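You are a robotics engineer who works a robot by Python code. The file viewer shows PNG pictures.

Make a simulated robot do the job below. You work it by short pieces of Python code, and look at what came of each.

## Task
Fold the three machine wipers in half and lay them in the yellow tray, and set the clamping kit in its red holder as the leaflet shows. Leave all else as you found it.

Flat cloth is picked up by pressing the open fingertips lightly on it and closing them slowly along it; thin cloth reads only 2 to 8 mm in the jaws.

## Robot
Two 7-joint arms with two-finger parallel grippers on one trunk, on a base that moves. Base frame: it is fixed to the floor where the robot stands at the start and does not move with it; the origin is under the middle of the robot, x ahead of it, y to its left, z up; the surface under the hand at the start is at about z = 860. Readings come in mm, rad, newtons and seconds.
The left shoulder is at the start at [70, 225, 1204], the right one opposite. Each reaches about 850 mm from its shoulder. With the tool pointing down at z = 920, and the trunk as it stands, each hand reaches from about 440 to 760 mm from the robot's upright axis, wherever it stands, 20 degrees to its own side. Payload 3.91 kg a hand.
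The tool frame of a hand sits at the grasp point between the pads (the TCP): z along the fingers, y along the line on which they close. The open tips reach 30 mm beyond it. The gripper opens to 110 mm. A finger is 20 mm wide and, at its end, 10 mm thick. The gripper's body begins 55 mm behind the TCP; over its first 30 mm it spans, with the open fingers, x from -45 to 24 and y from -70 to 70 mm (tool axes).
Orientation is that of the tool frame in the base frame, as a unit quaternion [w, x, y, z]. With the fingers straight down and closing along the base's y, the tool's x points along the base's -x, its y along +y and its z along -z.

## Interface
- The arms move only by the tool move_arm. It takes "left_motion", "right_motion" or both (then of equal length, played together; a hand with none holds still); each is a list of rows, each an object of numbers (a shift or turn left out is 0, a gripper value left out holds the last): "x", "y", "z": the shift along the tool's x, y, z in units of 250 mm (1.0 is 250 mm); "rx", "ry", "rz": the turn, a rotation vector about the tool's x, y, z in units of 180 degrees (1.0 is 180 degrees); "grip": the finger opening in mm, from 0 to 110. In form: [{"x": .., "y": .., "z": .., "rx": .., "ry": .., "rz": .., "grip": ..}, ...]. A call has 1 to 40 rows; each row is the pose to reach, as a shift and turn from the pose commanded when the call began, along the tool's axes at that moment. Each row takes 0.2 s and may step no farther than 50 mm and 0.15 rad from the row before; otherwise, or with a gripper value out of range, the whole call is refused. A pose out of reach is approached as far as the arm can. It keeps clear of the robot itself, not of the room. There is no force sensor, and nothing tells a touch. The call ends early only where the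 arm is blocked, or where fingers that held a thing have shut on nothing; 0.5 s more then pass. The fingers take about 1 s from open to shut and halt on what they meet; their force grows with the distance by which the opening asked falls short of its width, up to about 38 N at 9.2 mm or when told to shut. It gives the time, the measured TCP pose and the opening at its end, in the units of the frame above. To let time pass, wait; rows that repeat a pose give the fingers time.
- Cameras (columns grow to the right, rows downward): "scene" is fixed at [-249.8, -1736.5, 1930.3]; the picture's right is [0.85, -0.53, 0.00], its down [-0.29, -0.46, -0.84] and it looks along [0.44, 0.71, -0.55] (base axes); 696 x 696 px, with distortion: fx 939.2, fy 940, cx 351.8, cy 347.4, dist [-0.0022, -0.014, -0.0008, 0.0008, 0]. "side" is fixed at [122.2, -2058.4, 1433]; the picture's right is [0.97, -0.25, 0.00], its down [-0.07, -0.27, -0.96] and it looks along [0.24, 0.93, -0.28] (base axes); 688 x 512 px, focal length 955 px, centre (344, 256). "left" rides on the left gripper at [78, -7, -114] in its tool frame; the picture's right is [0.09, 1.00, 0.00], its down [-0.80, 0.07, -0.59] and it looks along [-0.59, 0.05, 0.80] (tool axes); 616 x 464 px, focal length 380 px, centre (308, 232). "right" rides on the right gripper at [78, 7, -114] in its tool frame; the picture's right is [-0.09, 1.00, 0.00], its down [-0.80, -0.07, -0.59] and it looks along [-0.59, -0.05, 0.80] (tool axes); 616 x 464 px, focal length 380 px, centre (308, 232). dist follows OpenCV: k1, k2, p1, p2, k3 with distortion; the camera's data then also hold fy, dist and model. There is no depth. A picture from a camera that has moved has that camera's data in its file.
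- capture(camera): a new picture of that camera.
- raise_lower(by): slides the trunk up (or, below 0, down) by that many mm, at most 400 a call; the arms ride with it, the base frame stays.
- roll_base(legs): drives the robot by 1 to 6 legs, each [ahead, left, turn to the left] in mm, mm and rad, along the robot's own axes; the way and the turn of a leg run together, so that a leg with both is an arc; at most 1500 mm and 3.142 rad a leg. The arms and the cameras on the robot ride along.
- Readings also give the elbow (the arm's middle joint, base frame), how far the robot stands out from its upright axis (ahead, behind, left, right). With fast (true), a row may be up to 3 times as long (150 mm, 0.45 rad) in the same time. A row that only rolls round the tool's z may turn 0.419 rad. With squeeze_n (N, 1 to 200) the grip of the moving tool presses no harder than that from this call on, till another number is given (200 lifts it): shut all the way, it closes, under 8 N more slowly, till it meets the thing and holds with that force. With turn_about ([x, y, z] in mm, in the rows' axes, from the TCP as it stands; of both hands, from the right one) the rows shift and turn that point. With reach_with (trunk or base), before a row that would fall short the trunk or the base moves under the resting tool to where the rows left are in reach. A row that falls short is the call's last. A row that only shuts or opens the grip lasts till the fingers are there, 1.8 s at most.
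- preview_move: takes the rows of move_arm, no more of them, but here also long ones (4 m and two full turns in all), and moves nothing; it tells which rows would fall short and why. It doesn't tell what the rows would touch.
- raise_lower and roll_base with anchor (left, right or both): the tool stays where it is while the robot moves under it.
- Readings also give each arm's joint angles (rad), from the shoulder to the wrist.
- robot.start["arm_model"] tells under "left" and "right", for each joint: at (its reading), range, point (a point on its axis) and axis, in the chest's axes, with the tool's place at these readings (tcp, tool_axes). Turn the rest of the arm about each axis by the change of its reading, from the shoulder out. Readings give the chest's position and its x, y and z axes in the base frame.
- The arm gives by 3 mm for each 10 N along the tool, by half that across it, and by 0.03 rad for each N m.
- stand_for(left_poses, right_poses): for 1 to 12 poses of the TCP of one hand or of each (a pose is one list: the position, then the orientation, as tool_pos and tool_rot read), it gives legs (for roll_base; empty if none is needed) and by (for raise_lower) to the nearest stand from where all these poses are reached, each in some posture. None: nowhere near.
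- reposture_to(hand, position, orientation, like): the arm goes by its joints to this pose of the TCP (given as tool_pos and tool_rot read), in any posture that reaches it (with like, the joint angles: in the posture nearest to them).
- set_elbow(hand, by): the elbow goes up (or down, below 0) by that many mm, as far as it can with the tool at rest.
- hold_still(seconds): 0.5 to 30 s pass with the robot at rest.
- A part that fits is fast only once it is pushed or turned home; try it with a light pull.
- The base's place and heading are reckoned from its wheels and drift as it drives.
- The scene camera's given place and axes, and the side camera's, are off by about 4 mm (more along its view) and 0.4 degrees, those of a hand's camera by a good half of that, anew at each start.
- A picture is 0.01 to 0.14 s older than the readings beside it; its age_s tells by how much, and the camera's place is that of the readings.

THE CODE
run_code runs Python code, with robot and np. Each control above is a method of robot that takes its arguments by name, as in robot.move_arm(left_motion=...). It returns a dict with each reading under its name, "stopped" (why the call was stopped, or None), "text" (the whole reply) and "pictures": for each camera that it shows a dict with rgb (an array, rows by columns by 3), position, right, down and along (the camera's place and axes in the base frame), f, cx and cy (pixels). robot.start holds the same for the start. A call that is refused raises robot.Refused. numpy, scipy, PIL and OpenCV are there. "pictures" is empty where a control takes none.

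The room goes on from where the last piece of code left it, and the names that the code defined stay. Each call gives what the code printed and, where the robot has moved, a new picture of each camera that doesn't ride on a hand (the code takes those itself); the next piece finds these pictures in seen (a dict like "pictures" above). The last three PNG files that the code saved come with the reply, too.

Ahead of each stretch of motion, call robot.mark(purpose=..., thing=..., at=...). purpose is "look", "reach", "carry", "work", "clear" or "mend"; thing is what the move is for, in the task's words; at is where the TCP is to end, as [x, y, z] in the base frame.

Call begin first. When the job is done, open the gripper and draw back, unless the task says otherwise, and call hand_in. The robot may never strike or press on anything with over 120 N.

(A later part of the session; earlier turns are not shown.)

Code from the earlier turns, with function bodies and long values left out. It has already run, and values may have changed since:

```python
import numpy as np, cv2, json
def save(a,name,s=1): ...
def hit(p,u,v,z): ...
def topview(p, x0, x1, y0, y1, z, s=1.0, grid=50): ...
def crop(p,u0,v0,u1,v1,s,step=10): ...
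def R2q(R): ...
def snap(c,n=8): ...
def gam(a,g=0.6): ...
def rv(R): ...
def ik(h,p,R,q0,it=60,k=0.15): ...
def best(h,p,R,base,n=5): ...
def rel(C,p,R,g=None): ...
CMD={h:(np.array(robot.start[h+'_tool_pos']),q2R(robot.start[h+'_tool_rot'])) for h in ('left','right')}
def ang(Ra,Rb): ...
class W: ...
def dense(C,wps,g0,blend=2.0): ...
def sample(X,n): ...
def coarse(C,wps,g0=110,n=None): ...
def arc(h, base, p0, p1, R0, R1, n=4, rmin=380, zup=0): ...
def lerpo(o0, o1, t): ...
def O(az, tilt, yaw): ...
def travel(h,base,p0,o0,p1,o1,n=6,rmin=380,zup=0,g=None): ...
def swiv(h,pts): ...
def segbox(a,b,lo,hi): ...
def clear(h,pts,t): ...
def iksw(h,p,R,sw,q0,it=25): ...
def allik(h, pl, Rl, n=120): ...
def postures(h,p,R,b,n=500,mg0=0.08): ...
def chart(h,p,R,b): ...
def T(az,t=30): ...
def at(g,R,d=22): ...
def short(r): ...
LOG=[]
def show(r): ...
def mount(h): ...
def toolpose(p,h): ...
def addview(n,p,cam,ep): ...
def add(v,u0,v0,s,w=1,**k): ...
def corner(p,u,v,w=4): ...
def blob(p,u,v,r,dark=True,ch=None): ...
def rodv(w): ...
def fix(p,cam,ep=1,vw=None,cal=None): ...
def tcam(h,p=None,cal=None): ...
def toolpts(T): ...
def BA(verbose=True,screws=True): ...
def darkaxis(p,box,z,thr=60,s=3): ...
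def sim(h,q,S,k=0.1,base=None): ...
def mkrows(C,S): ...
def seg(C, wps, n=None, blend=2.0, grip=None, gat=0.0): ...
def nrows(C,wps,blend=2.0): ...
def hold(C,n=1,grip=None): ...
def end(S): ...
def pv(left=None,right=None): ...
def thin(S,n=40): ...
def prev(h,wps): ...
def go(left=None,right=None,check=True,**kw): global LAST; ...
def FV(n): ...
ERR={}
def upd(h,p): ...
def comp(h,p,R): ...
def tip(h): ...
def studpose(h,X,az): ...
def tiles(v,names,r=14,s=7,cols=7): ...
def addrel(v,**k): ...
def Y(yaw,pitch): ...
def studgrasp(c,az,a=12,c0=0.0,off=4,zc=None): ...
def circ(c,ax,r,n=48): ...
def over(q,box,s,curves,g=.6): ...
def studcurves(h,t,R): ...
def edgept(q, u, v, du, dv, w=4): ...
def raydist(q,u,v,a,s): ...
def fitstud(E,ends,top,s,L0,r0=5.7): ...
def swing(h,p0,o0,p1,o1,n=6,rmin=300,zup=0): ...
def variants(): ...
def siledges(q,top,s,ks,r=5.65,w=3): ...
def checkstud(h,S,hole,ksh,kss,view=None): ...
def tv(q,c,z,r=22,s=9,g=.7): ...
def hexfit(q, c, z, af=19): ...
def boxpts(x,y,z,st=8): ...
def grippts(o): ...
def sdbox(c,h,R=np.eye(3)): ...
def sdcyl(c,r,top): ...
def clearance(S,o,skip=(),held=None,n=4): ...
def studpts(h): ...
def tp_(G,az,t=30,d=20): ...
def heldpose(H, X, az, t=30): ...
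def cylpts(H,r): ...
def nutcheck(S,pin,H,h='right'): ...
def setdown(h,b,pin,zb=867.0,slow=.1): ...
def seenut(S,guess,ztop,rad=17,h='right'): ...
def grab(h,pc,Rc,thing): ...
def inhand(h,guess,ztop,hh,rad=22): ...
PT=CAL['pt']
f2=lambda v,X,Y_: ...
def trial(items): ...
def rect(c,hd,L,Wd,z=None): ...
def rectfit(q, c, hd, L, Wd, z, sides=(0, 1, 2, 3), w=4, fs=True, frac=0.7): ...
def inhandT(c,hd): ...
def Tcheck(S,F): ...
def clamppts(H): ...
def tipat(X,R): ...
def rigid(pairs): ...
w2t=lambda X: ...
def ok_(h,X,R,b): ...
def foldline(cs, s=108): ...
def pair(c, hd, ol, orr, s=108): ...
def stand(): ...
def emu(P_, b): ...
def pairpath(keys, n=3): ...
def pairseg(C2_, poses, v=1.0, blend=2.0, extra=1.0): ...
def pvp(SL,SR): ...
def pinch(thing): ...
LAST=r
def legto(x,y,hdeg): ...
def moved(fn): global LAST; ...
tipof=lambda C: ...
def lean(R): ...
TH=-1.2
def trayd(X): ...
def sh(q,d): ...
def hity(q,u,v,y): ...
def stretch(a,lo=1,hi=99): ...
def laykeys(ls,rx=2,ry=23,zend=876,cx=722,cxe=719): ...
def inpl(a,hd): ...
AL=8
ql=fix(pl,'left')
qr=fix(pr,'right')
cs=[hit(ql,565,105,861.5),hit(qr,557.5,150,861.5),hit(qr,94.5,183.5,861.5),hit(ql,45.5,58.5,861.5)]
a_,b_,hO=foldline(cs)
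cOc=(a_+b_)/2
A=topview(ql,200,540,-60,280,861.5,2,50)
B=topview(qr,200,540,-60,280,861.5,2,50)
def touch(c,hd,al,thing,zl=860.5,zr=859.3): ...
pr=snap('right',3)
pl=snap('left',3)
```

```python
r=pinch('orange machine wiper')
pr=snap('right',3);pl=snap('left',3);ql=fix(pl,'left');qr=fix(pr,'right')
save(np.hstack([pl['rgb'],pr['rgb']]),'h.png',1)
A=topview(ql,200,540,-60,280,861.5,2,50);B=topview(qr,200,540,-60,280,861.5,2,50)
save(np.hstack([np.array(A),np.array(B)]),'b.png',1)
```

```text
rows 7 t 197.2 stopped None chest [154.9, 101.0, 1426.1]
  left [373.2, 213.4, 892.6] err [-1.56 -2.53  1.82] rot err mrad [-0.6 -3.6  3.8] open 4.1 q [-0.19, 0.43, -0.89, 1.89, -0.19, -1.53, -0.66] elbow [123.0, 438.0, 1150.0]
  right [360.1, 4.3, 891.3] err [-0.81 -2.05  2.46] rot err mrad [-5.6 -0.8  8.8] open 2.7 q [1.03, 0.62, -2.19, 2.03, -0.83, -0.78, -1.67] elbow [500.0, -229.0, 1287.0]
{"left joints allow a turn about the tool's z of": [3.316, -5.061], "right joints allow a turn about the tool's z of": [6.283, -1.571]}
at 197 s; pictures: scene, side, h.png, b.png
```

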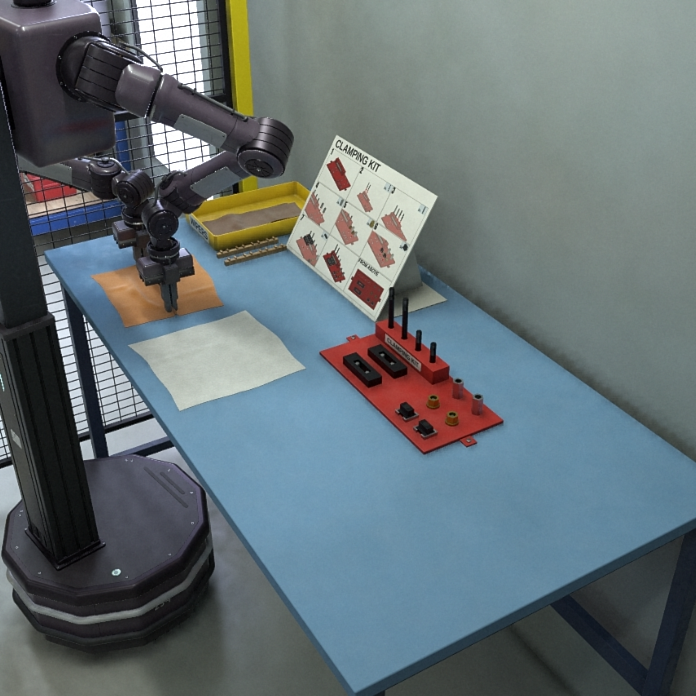

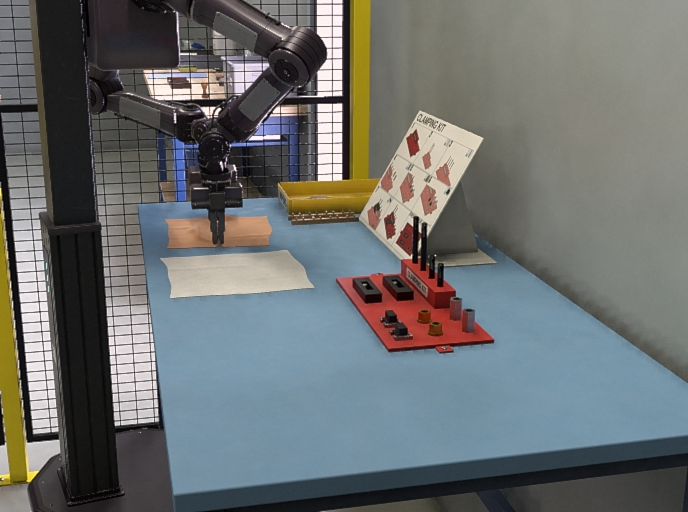

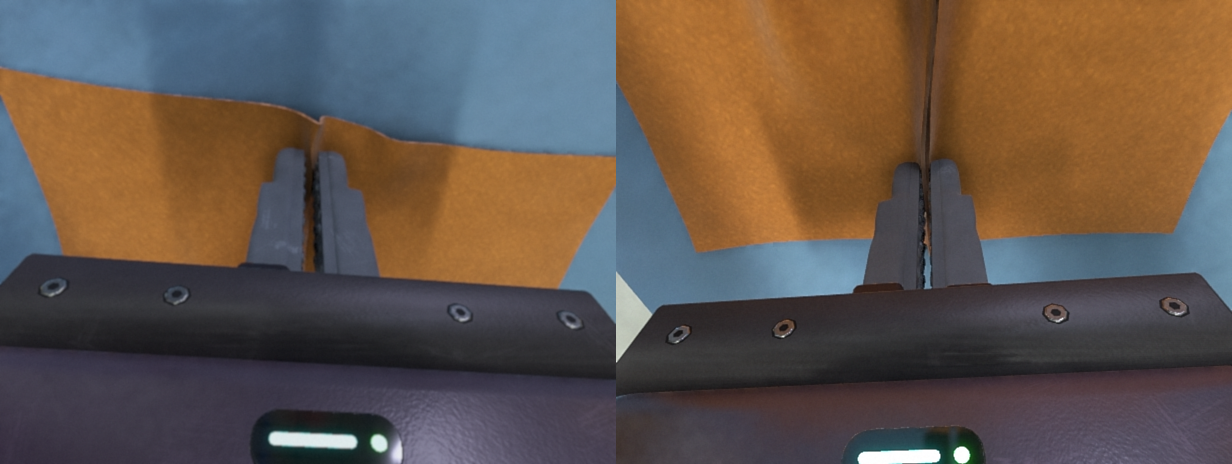

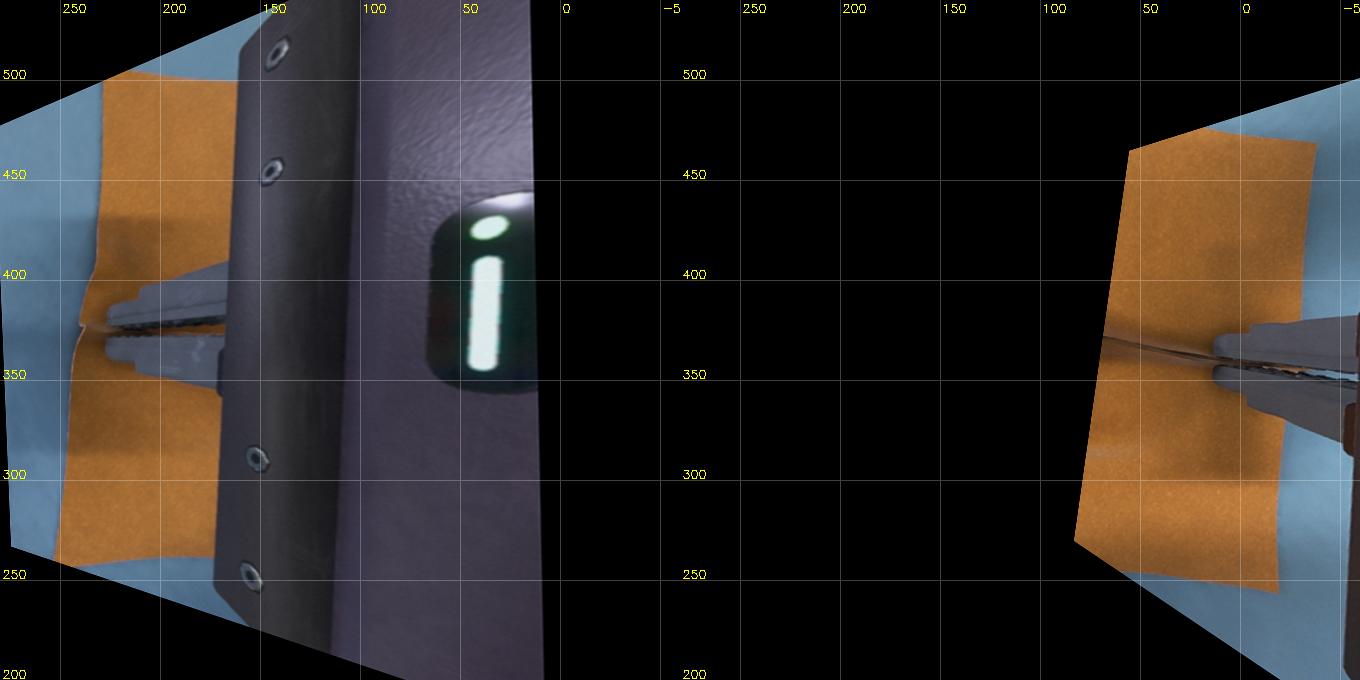

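```python
def curkey():
    cL,cR=tipof(CMD['left']),tipof(CMD['right']);cn=(cL+cR)/2;hn=np.degrees(np.arctan2(*(cL-cR)[[1,0]]))
    return (cn,hn,(180,*lean(CMD['left'][1])),(180,*lean(CMD['right'][1]))),np.linalg.norm(cL-cR)
kn,dd=curkey();print(kn,dd)
def pairpath(keys,n=3,s=108):
    out=[]
    for k0,k1 in zip(keys[:-1],keys[1:]):
        for t in np.arange(1,n+1)/n:
            v=[np.array(a,float)*(1-t)+np.array(b,float)*t for a,b in zip(k0,k1)]
            f=lambda o:(o[0],np.degrees(np.arctan2(o[2],o[1])),np.hypot(o[1],o[2]))
            out.append(pair(v[0],float(v[1]),f(v[2]),f(v[3]),s))
    return out
ka0=(kn[0]+[2,0,60],kn[1],kn[2],kn[3]);ka1=(kn[0]+[35,8,150],kn[1]-3,(180,5,8),(180,4,0))
ka2=([545,205,1050],56,(180,14,5),(180,9,5));ka3=([655,315,1054],22,(180,14,2),(180,4,17))
ks=laykeys((14,17,20,24,28),zend=880)
PP=pairpath([kn,ka0,ka1,ka2,ka3]+ks,2,107);SL,SR=pairseg((CMD['left'],CMD['right']),PP,.7)
print(len(SL),pvp(SL,SR));print('    ',clearance(SL,14,skip=('table',),n=2),clearance(SR,14,skip=('table',),n=2))
```

```text
(array([367.94, 113.37, 859.97]), np.float64(86.27034985318248), (180, np.float64(0.26796697172769657), np.float64(8.217463450065399)), (180, np.float64(0.11930110114184107), np.float64(0.3151705304077985))) 214.17007520951276
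35 OK
     [('tray', (16.1, 'finger', 35)), ('leaflet', (34.8, 'body', 35))] [('tray', (10.7, 'finger', 35)), ('strips', (21.4, 'finger', 35))]
at 197 s; pictures: scene, side
```

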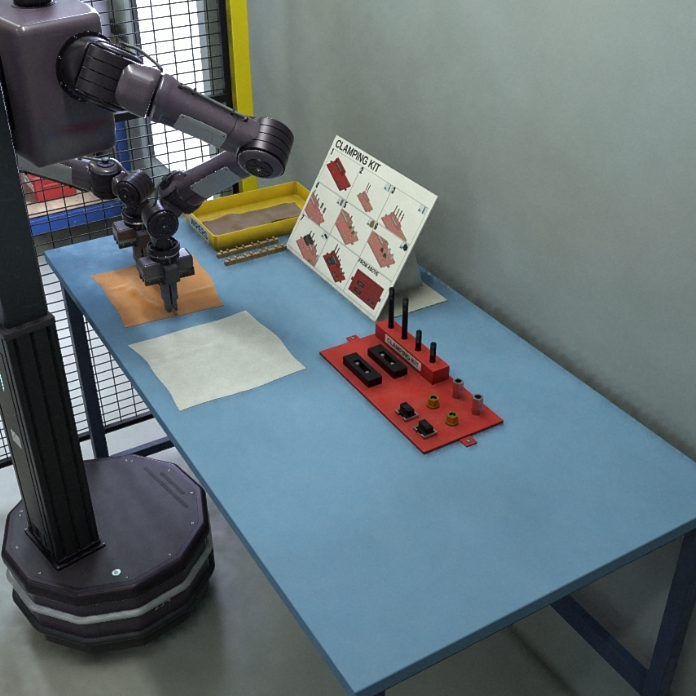

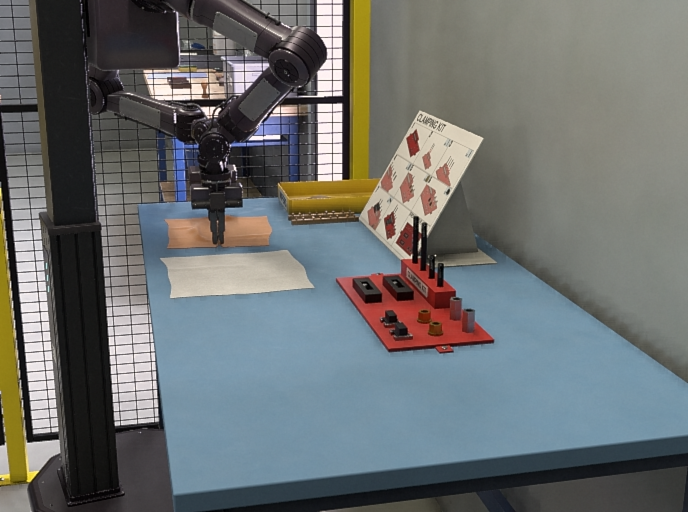

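```python
PP=pairpath([kn,ka0,ka1],2,107);SL,SR=pairseg((CMD['left'],CMD['right']),PP,[.35,.5,.6,.6])
robot.mark(purpose='work',thing='orange machine wiper',at=end(SR)[0].round().tolist())
r=go(SL,SR)
ps=snap('scene',4);pd=snap('side',4);pr=snap('right',3);pl=snap('left',3)
save(np.hstack([pl['rgb'],pr['rgb']]),'h.png',1)
save(np.hstack([crop(ps,120,190,230,310,6,20),crop(pd,180,130,290,250,6,20)]),'a.png',1)
```

```text
rows 9 t 200.0 stopped None chest [156.7, 101.1, 1424.7]
  left [411.4, 221.6, 1040.3] err [-1.47 -1.86  0.74] rot err mrad [-0.5 -6.2  2. ] open 2.0 q [-0.22, 0.34, -0.72, 2.27, -0.24, -1.88, -0.86] elbow [118.0, 411.0, 1141.0]
  right [388.4, 13.5, 1038.8] err [ 0.09 -1.61 -1.09] rot err mrad [-9.8  2.4  5.3] open 2.5 q [1.44, 0.55, -2.08, 2.44, -1.31, -0.57, -0.98] elbow [545.0, -199.0, 1379.0]
{"left joints allow a turn about the tool's z of": [2.443, -0.175], "right joints allow a turn about the tool's z of": [4.014, -2.094]}
at 201 s; pictures: scene, side, h.png, a.png
```

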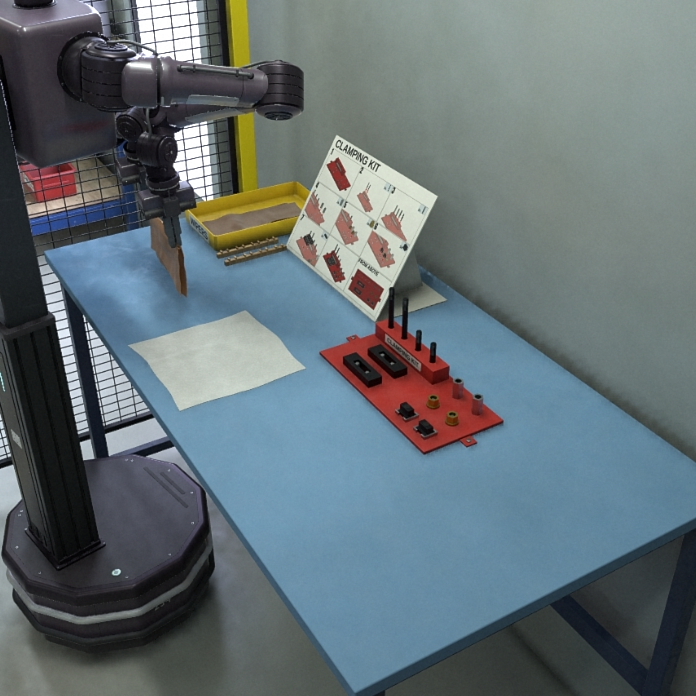

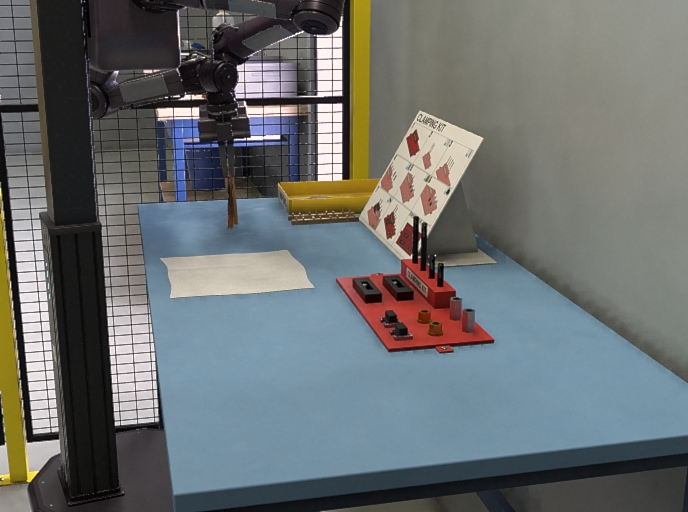

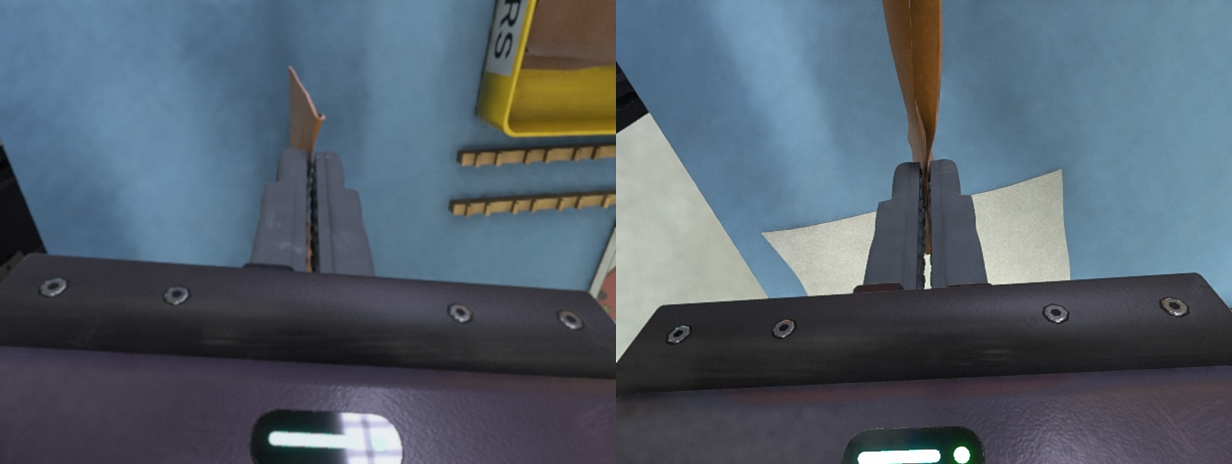

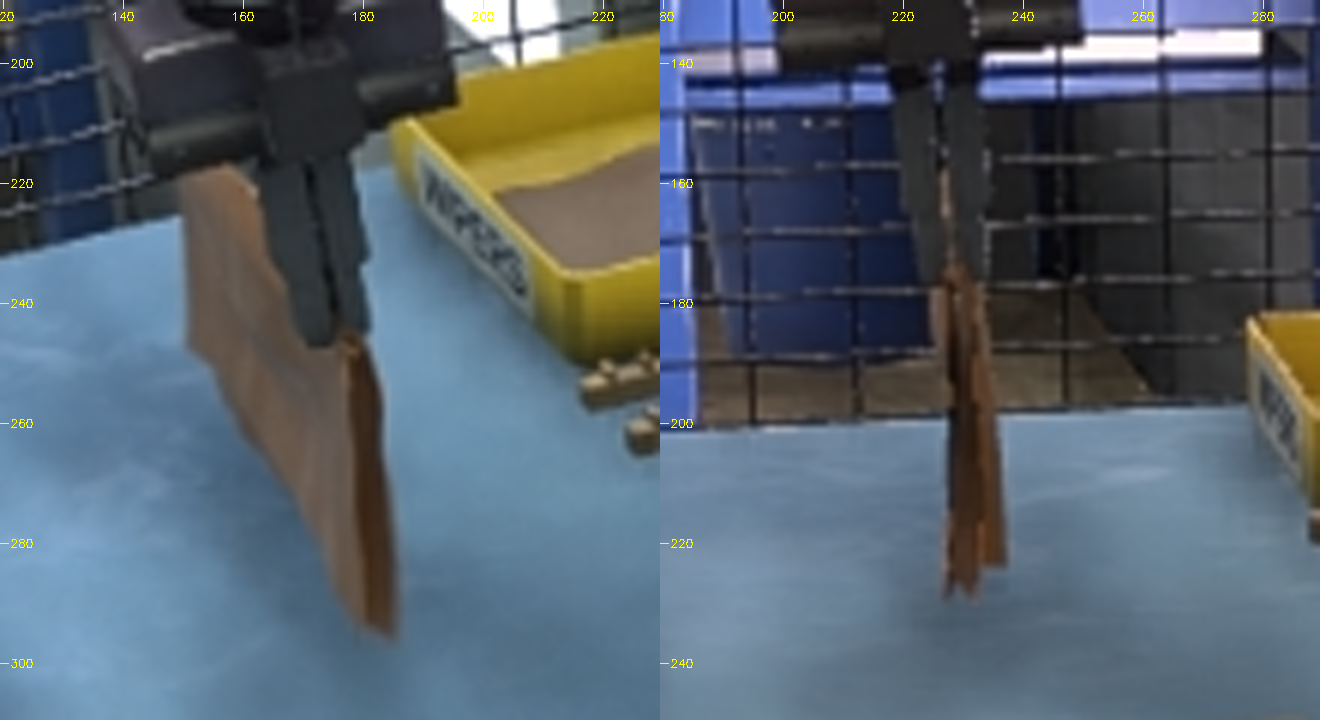

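```python
save(gam(crop(snap('left',8),470,0,616,150,6,20)),'c.png',1)
ks=laykeys((14,17,20,24,28),zend=880)
ks[0]=([712,395,1054],4,(180,14,0),(180,2,22));ks[1]=([722,434,1040],TH,(180,14,0),(180,2,24))
PP=pairpath([ka1,ka2,ka3,ks[0],ks[1]],2,107);SL,SR=pairseg((CMD['left'],CMD['right']),PP,[.75]*6+[.5]*2)
print(len(SL),[round(float(np.linalg.norm(tipof(a)-tipof(c))),1) for a,c in zip(SL,SR)])
robot.mark(purpose='carry',thing='orange machine wiper',at=[612,255,908])
r=go(SL,SR)
ps=snap('scene',4);pd=snap('side',4);pr=snap('right',3);pl=snap('left',3)
save(np.hstack([pl['rgb'],pr['rgb']]),'h.png',1)
save(np.hstack([crop(ps,170,110,310,240,5,20),crop(pd,265,100,405,230,5,20)]),'a.png',1)
```

```text
21 [213.6, 212.8, 212.6, 213.0, 212.8, 212.6, 212.8, 212.3, 211.8, 212.4, 212.5, 211.8, 212.3, 213.0, 213.3, 213.3, 213.4, 213.8, 213.9, 214.0, 214.0]
rows 21 t 206.4 stopped None chest [160.2, 104.3, 1424.0]
  left [819.9, 430.3, 1069.6] err [-1.82 -1.46  0.49] rot err mrad [-4.9 -4.3  2.2] open 2.0 q [0.92, 0.09, -0.06, 0.73, -0.72, -1.34, -2.64] elbow [423.0, 404.0, 1258.0]
  right [611.0, 424.6, 1064.3] err [-3.01  0.56 -3.09] rot err mrad [-4.3 -6.2 11.4] open 2.5 q [1.35, -0.3, -1.69, 0.83, -0.98, -0.04, -0.29] elbow [513.0, 46.0, 1361.0]
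{"left joints allow a turn about the tool's z of": [1.047, -0.524], "right joints allow a turn about the tool's z of": [2.094, -0.873]}
at 207 s; pictures: scene, side, c.png, h.png, a.png
```

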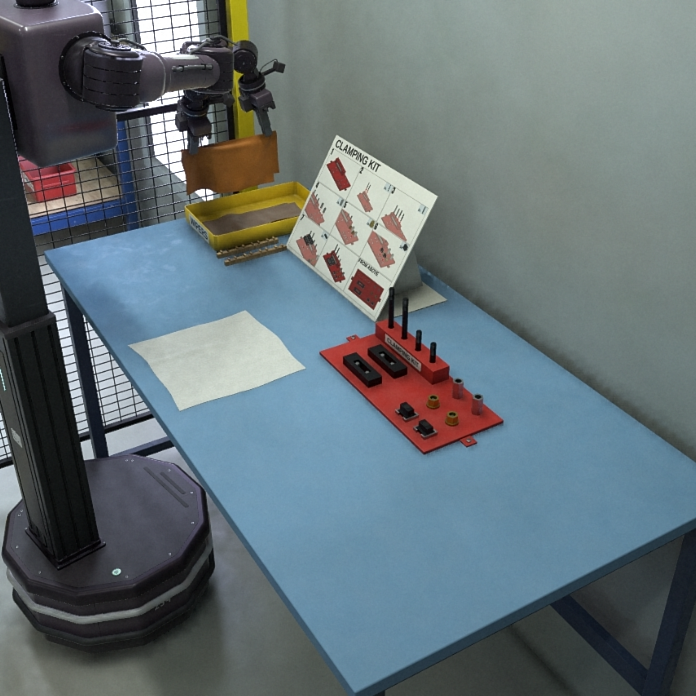

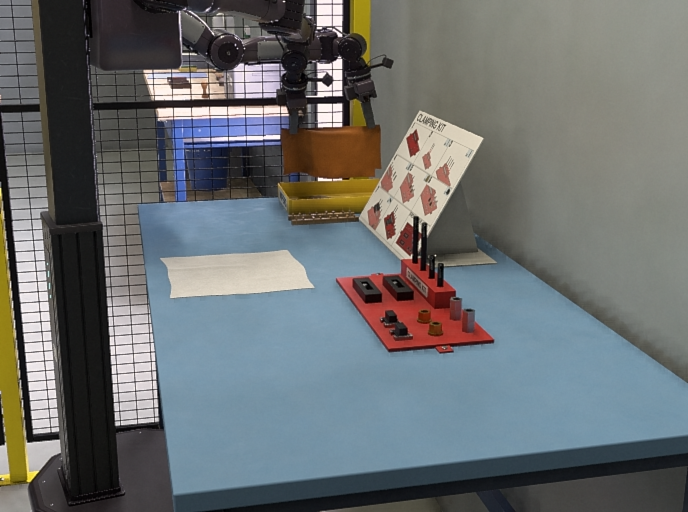

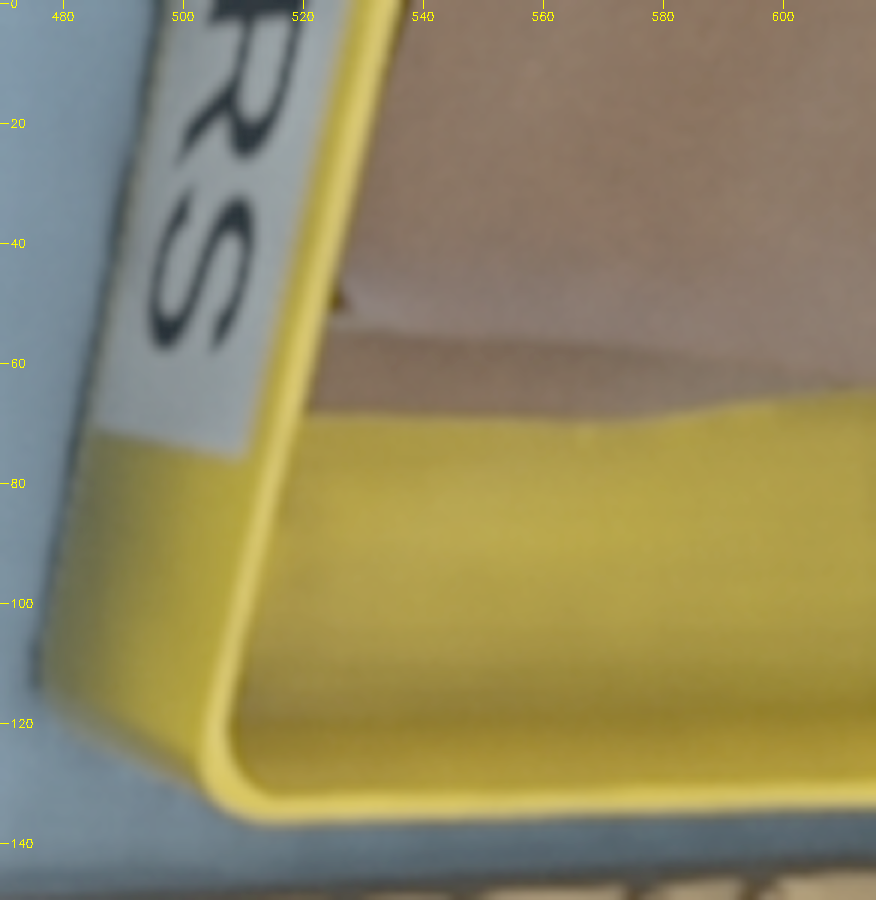

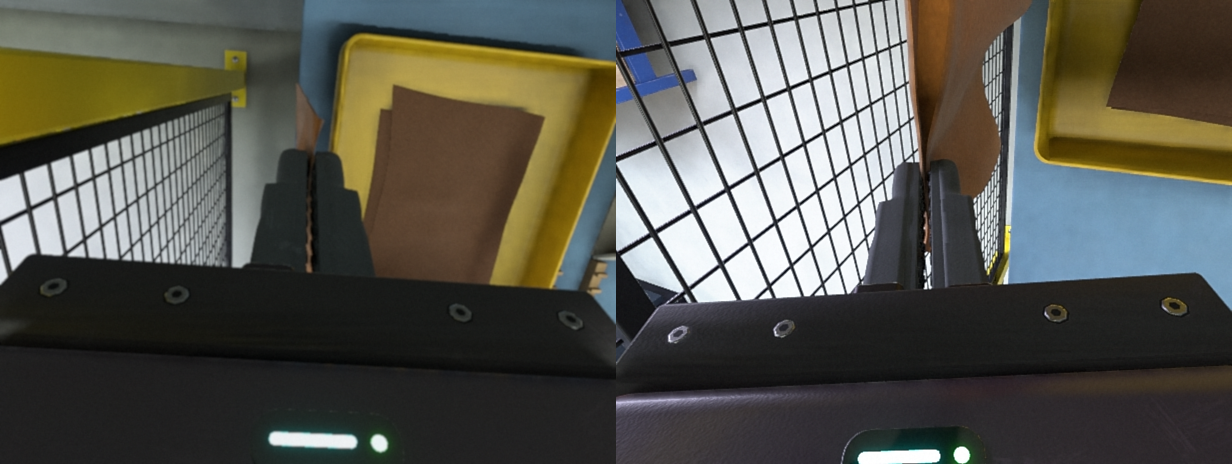

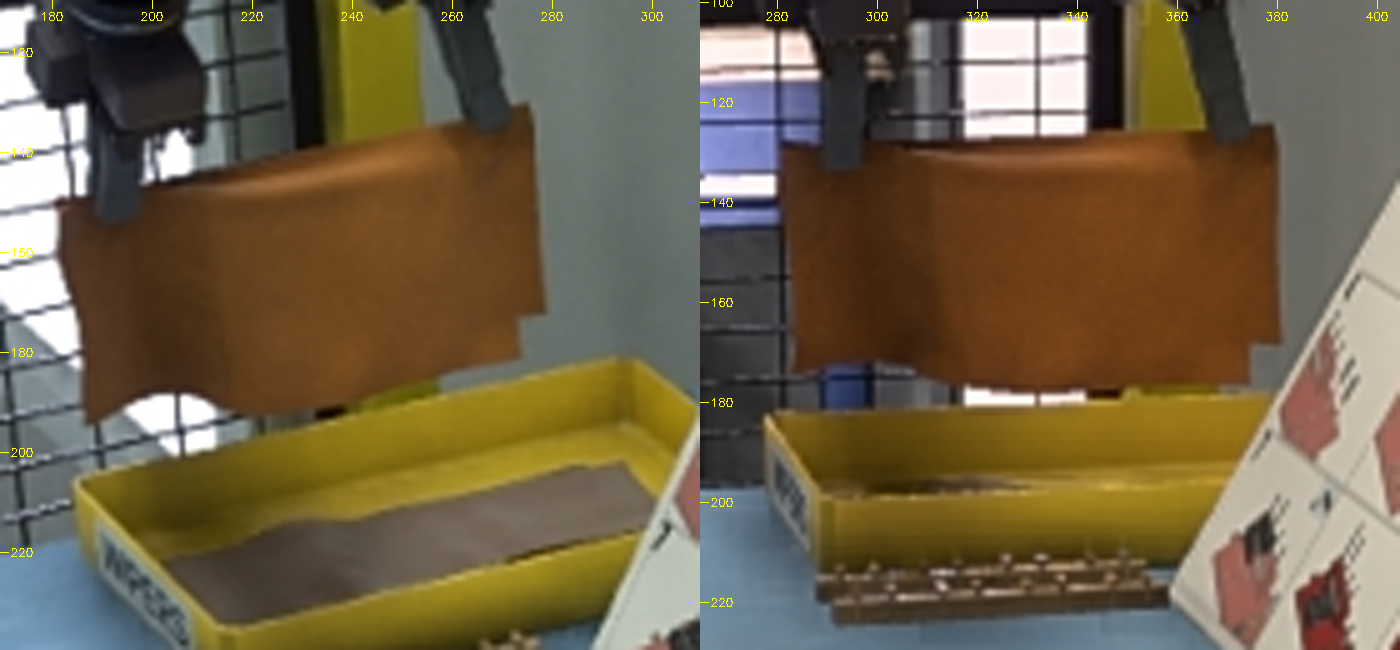

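```python
kk=[ks[1],([723,430,1000],TH,(180,17,2),(180,2,25)),([723,370,964],TH,(180,20,5),(180,2,24)),([721,302,921],TH,(180,24,8),(180,2,22)),([721,260,879],TH,(180,28,9),(180,3,21))]
kr=([721,249,882],TH,(180,28,8),(180,3,19))
PP=pairpath(kk+[kr],2,107);SL,SR=pairseg((CMD['left'],CMD['right']),PP,.45,blend=1.5);print(pvp(SL,SR));print('    ',clearance(SL,14,skip=('table',),n=2),clearance(SR,14,skip=('table',),n=2))
PP=pairpath(kk,2,107);SL,SR=pairseg((CMD['left'],CMD['right']),PP,[.45]*6+[.35]*2,blend=1.5)
robot.mark(purpose='carry',thing='orange machine wiper',at=end(SR)[0].round().tolist())
r=go(SL,SR)
ps=snap('scene',4);pr=snap('right',3);pl=snap('left',3);ql=fix(pl,'left');qr=fix(pr,'right')
save(np.hstack([pl['rgb'],pr['rgb']]),'h.png',1)
A=topview(ql,540,910,180,430,869,2.5,50);B=topview(qr,540,910,180,430,869,2.5,50)
save(np.hstack([gam(np.array(A)),gam(np.array(B))]),'b.png',1)
save(gam(crop(ps,170,160,340,270,6,20)),'a.png',1)
```

```text
left hand would fall short: row 15 (row 15: the arm would meet the other arm; short by 5.0 mm and 0.0 rad; another posture of the arm reaches the last pose
     [('tray', (14.9, 'finger', 15)), ('leaflet', (33.7, 'body', 15))] [('tray', (10.0, 'finger', 15)), ('strips', (20.5, 'finger', 15))]
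rows 15 t 212.4 stopped None chest [160.2, 101.5, 1424.8]
  left [814.4, 247.9, 904.3] err [ 0.45 -5.35 -0.83] rot err mrad [-2.4 -0.4 -0.4] open 2.0 q [0.99, -0.21, -1.33, 0.21, -0.47, -0.54, -1.82] elbow [437.0, 299.0, 1270.0]
  right [611.8, 248.4, 904.9] err [-0.69 -3.09 -2.07] rot err mrad [-7.1 -1.6 10.3] open 2.5 q [1.12, 0.17, -1.85, 1.18, -0.71, -0.18, -0.46] elbow [530.0, -90.0, 1288.0]
{"left joints allow a turn about the tool's z of": [1.222, -0.349], "right joints allow a turn about the tool's z of": [4.712, 0.0]}
at 212 s; pictures: scene, side, h.png, b.png, a.png
```

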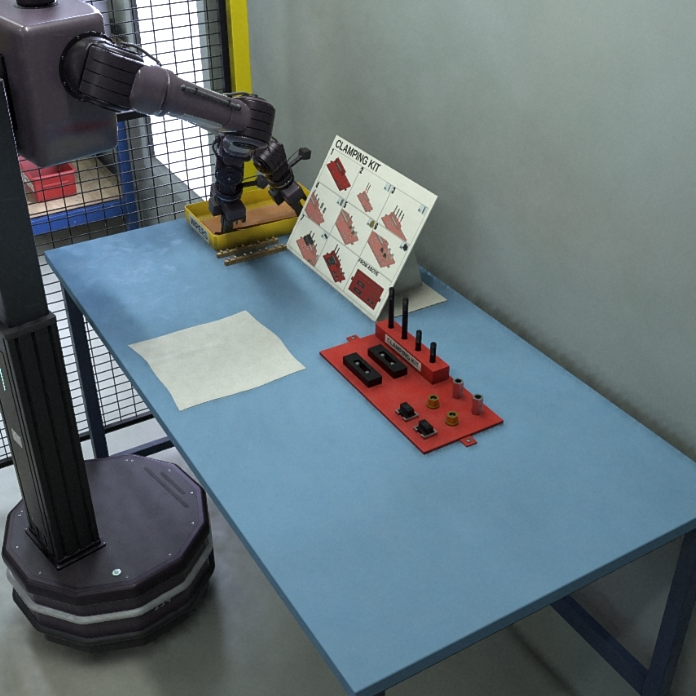

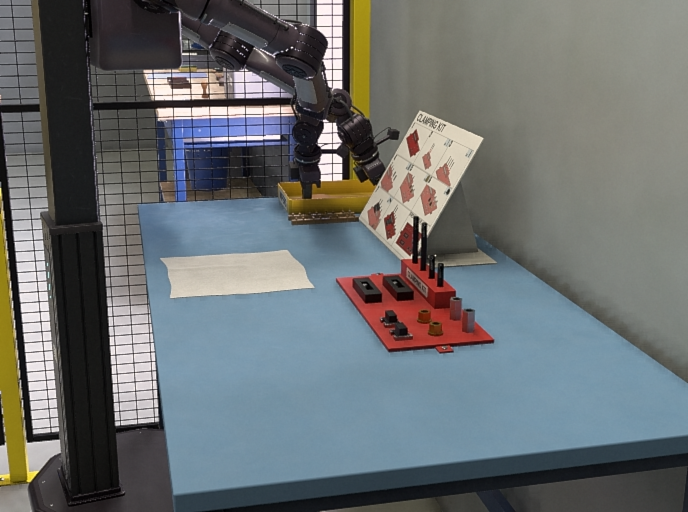

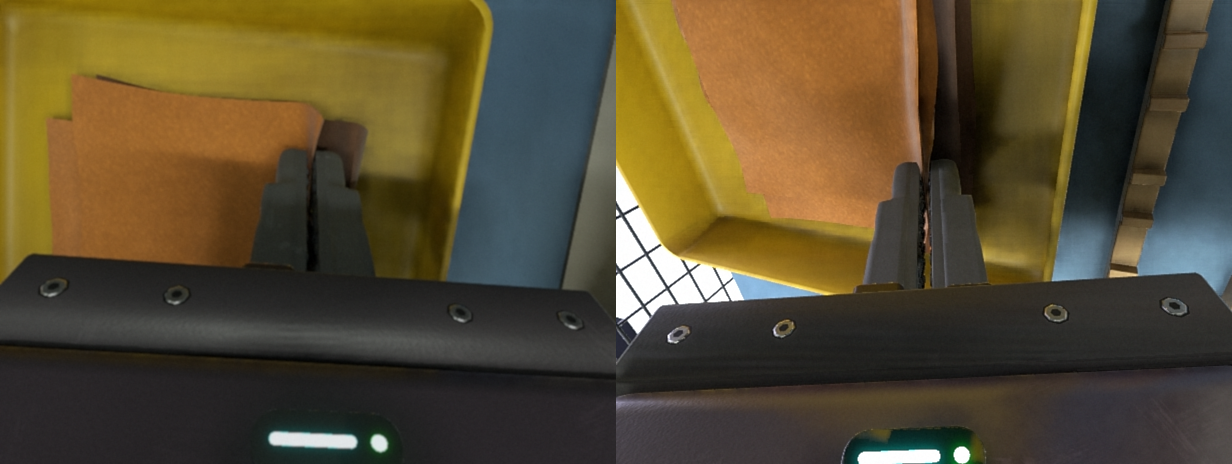

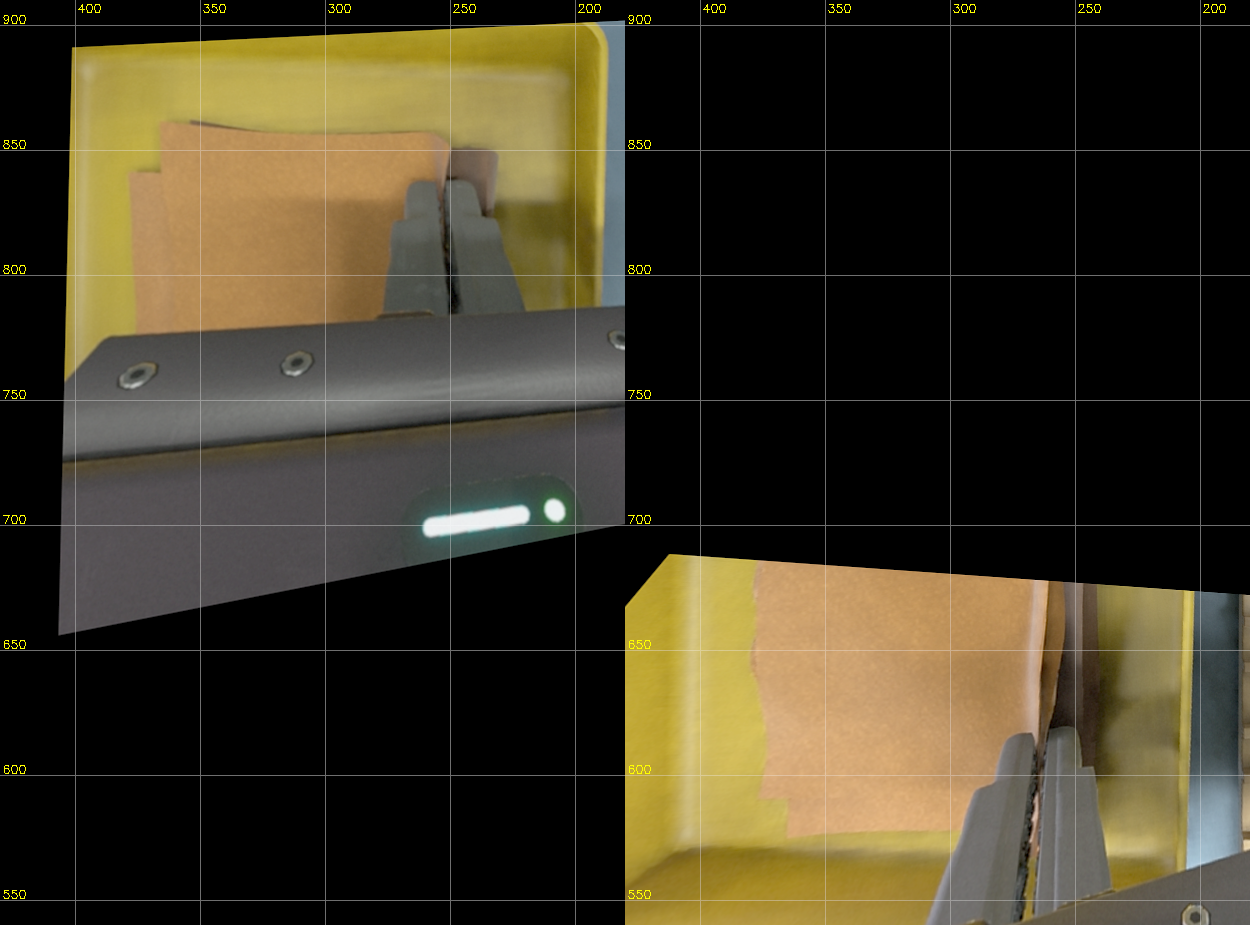

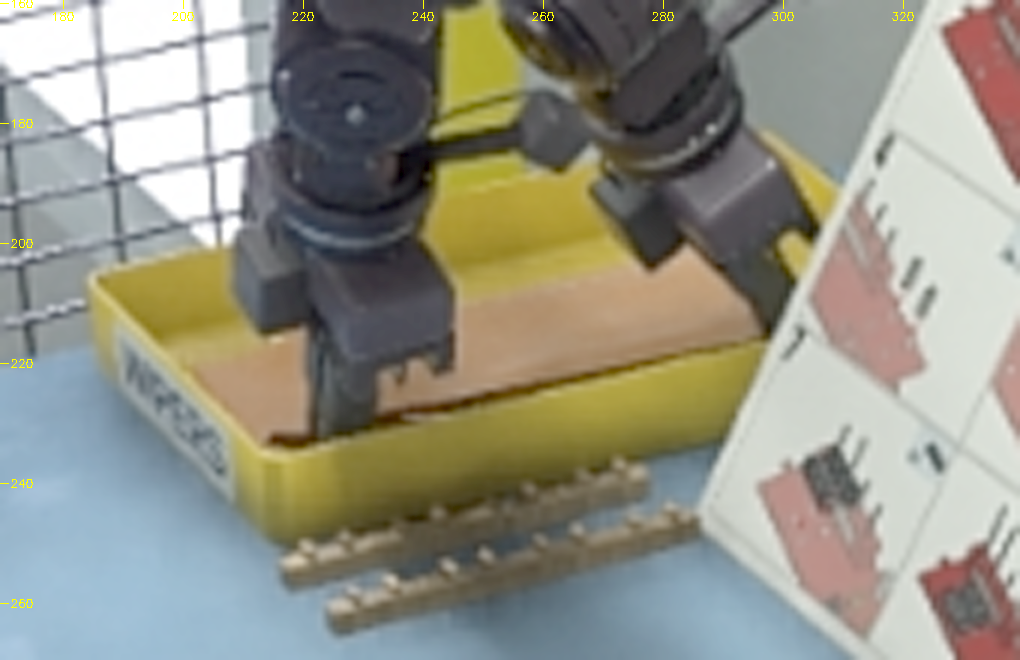

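```python
k5=kk[-1]
k6=([720,251,881],TH,(180,30,8),(180,4,19));k7=([716,248,910],TH,(180,29,8),(180,5,19));k8=([690,258,1005],TH+4,(180,24,6),(180,10,16))
PP=pairpath([k5,k6,k7,k8],2,107)
SL,SR=pairseg((CMD['left'],CMD['right']),PP,[.2]*2+[.4]*2+[.9]*2,blend=1.0)
print(len(SL),pvp(SL,SR));print(np.array([tipof(a) for a in SR]).round())
print(clearance(SL,14,skip=('table',),n=2),clearance(SR,14,skip=('table',),n=2))
```

```text
7 left hand would fall short: row 2,3 (row 2: the arm would meet the other arm; short by 8.0 mm and 0.035 rad; another posture of the arm reaches the last pose
   right hand would fall short: row 3,4 (row 3: the arm would meet the other arm; short by 14.0 mm and 0.017 rad; the last pose is in reach with the trunk moved by -250.0 mm
[[ 614.  260.  880.]
 [ 613.  254.  883.]
 [ 611.  252.  897.]
 [ 607.  251.  918.]
 [ 597.  251.  953.]
 [ 587.  252.  989.]
 [ 583.  253. 1005.]]
[('tray', (17.5, 'finger', 2)), ('leaflet', (35.6, 'body', 3))] [('tray', (12.5, 'finger', 2)), ('strips', (23.0, 'finger', 2))]
at 212 s; pictures: scene, side
```

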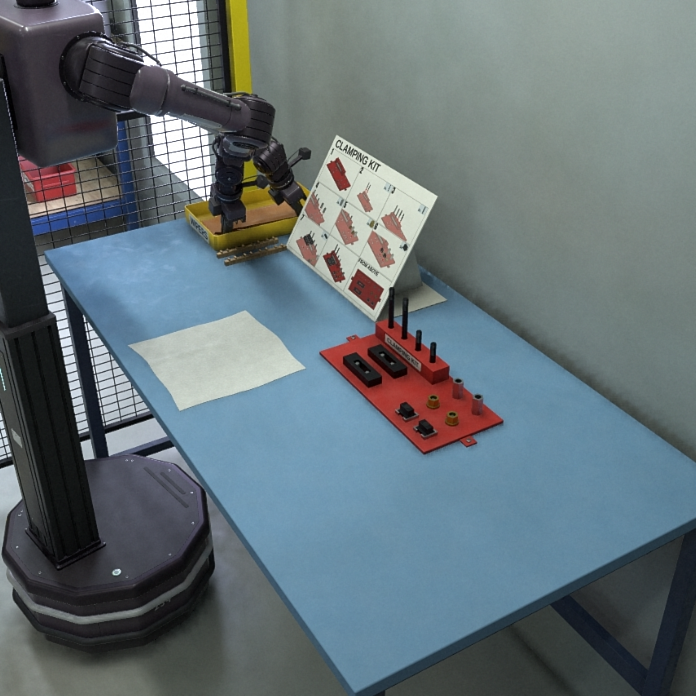

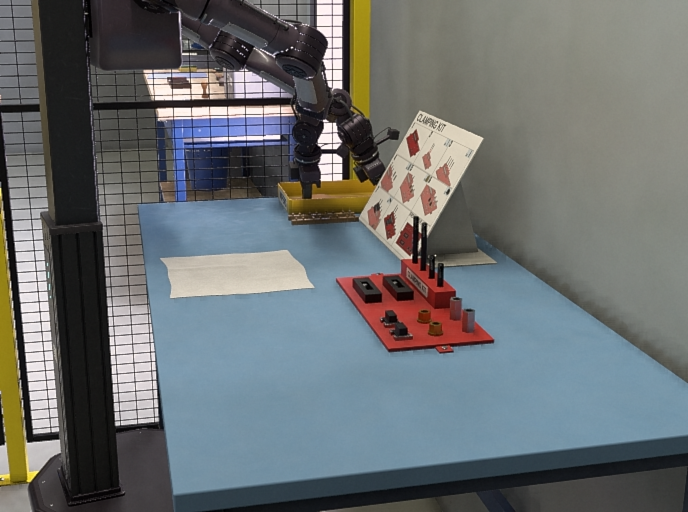

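```python
for l6,r6,l7,r7,l8,r8 in [((28,5),(6,22),(27,4),(9,23),(24,3),(14,18)),((29,3),(5,23),(27,2),(8,24),(24,3),(14,18)),((28,6),(9,22),(28,5),(13,22),(26,5),(18,15))]:
    k6=([720,252,881],TH,(180,*l6),(180,*r6));k7=([716,250,910],TH,(180,*l7),(180,*r7));k8=([690,258,1005],TH+4,(180,*l8),(180,*r8))
    PP=pairpath([k5,k6,k7,k8],2,107)
    SL,SR=pairseg((CMD['left'],CMD['right']),PP,[.2]*2+[.4]*2+[.9]*2,blend=1.0)
    print(len(SL),pvp(SL,SR))
    print(clearance(SL,14,skip=('table',),n=2),clearance(SR,14,skip=('table',),n=2))
```

```text
8 OK
[('tray', (20.1, 'finger', 4)), ('leaflet', (42.6, 'body', 1))] [('tray', (11.0, 'finger', 3)), ('strips', (22.1, 'finger', 3))]
10 OK
[('tray', (20.7, 'finger', 5)), ('leaflet', (43.0, 'body', 1))] [('tray', (10.9, 'finger', 5)), ('strips', (22.1, 'finger', 4))]
9 OK
[('tray', (19.5, 'finger', 4)), ('leaflet', (41.1, 'body', 4))] [('tray', (11.0, 'finger', 4)), ('strips', (21.7, 'finger', 4))]
at 212 s; pictures: scene, side
```

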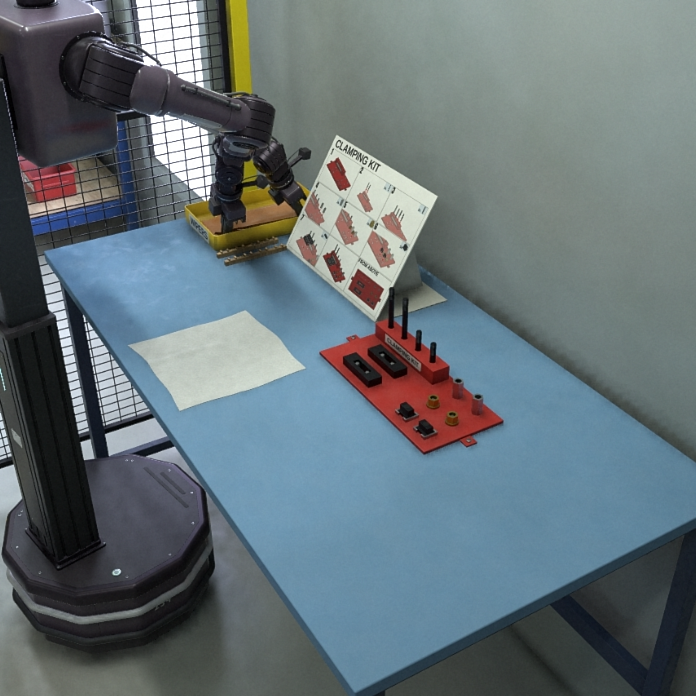

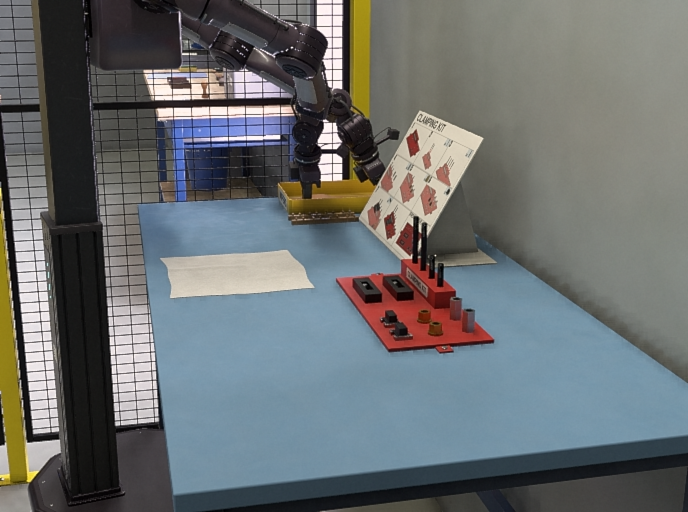

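```python
k6=([720,251,881],TH,(180,28,5),(180,6,22));k7=([716,250,910],TH,(180,27,4),(180,9,23));k8=([690,262,1005],TH+4,(180,23,3),(180,14,16))
PP=pairpath([k5,k6,k7,k8],2,107)
SL,SR=pairseg((CMD['left'],CMD['right']),PP,[.25]*2+[.45]*2+[.9]*2,blend=1.0)
SL=hold(CMD['left'],1,14)+SL;SR=hold(CMD['right'],1,14)+SR
robot.mark(purpose='clear',thing='orange machine wiper',at=end(SR)[0].round().tolist())
r=go(SL,SR)
ps=snap('scene',6);pr=snap('right',4);pl=snap('left',4)
ql=fix(pl,'left');qr=fix(pr,'right')
save(np.hstack([pl['rgb'],pr['rgb']]),'h.png',1)
save(gam(crop(ps,170,160,340,270,6,20)),'a.png',1)
A=topview(ql,540,910,180,430,869,2.5,50);B=topview(qr,540,910,180,430,869,2.5,50)
save(np.hstack([np.array(A),np.array(B)]),'b.png',1)
```

```text
rows 9 t 215.8 stopped None chest [160.2, 102.6, 1425.5]
  left [784.1, 263.9, 1033.5] err [-1.06 -1.8   0.92] rot err mrad [-3.7 -4.3 -2.8] open 14.0 q [0.99, 0.19, -1.01, 1.0, -1.04, -0.86, -1.44] elbow [425.0, 421.0, 1272.0]
  right [574.9, 248.5, 1030.4] err [-1.06 -0.09 -2.56] rot err mrad [-6.1 -0.9  3.1] open 13.7 q [1.33, 0.22, -1.78, 1.66, -1.03, -0.5, -0.13] elbow [553.0, -102.0, 1350.0]
{"left joints allow a turn about the tool's z of": [2.618, -3.316], "right joints allow a turn about the tool's z of": [5.934, -3.491]}
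at 216 s; pictures: scene, side, h.png, a.png, b.png
```

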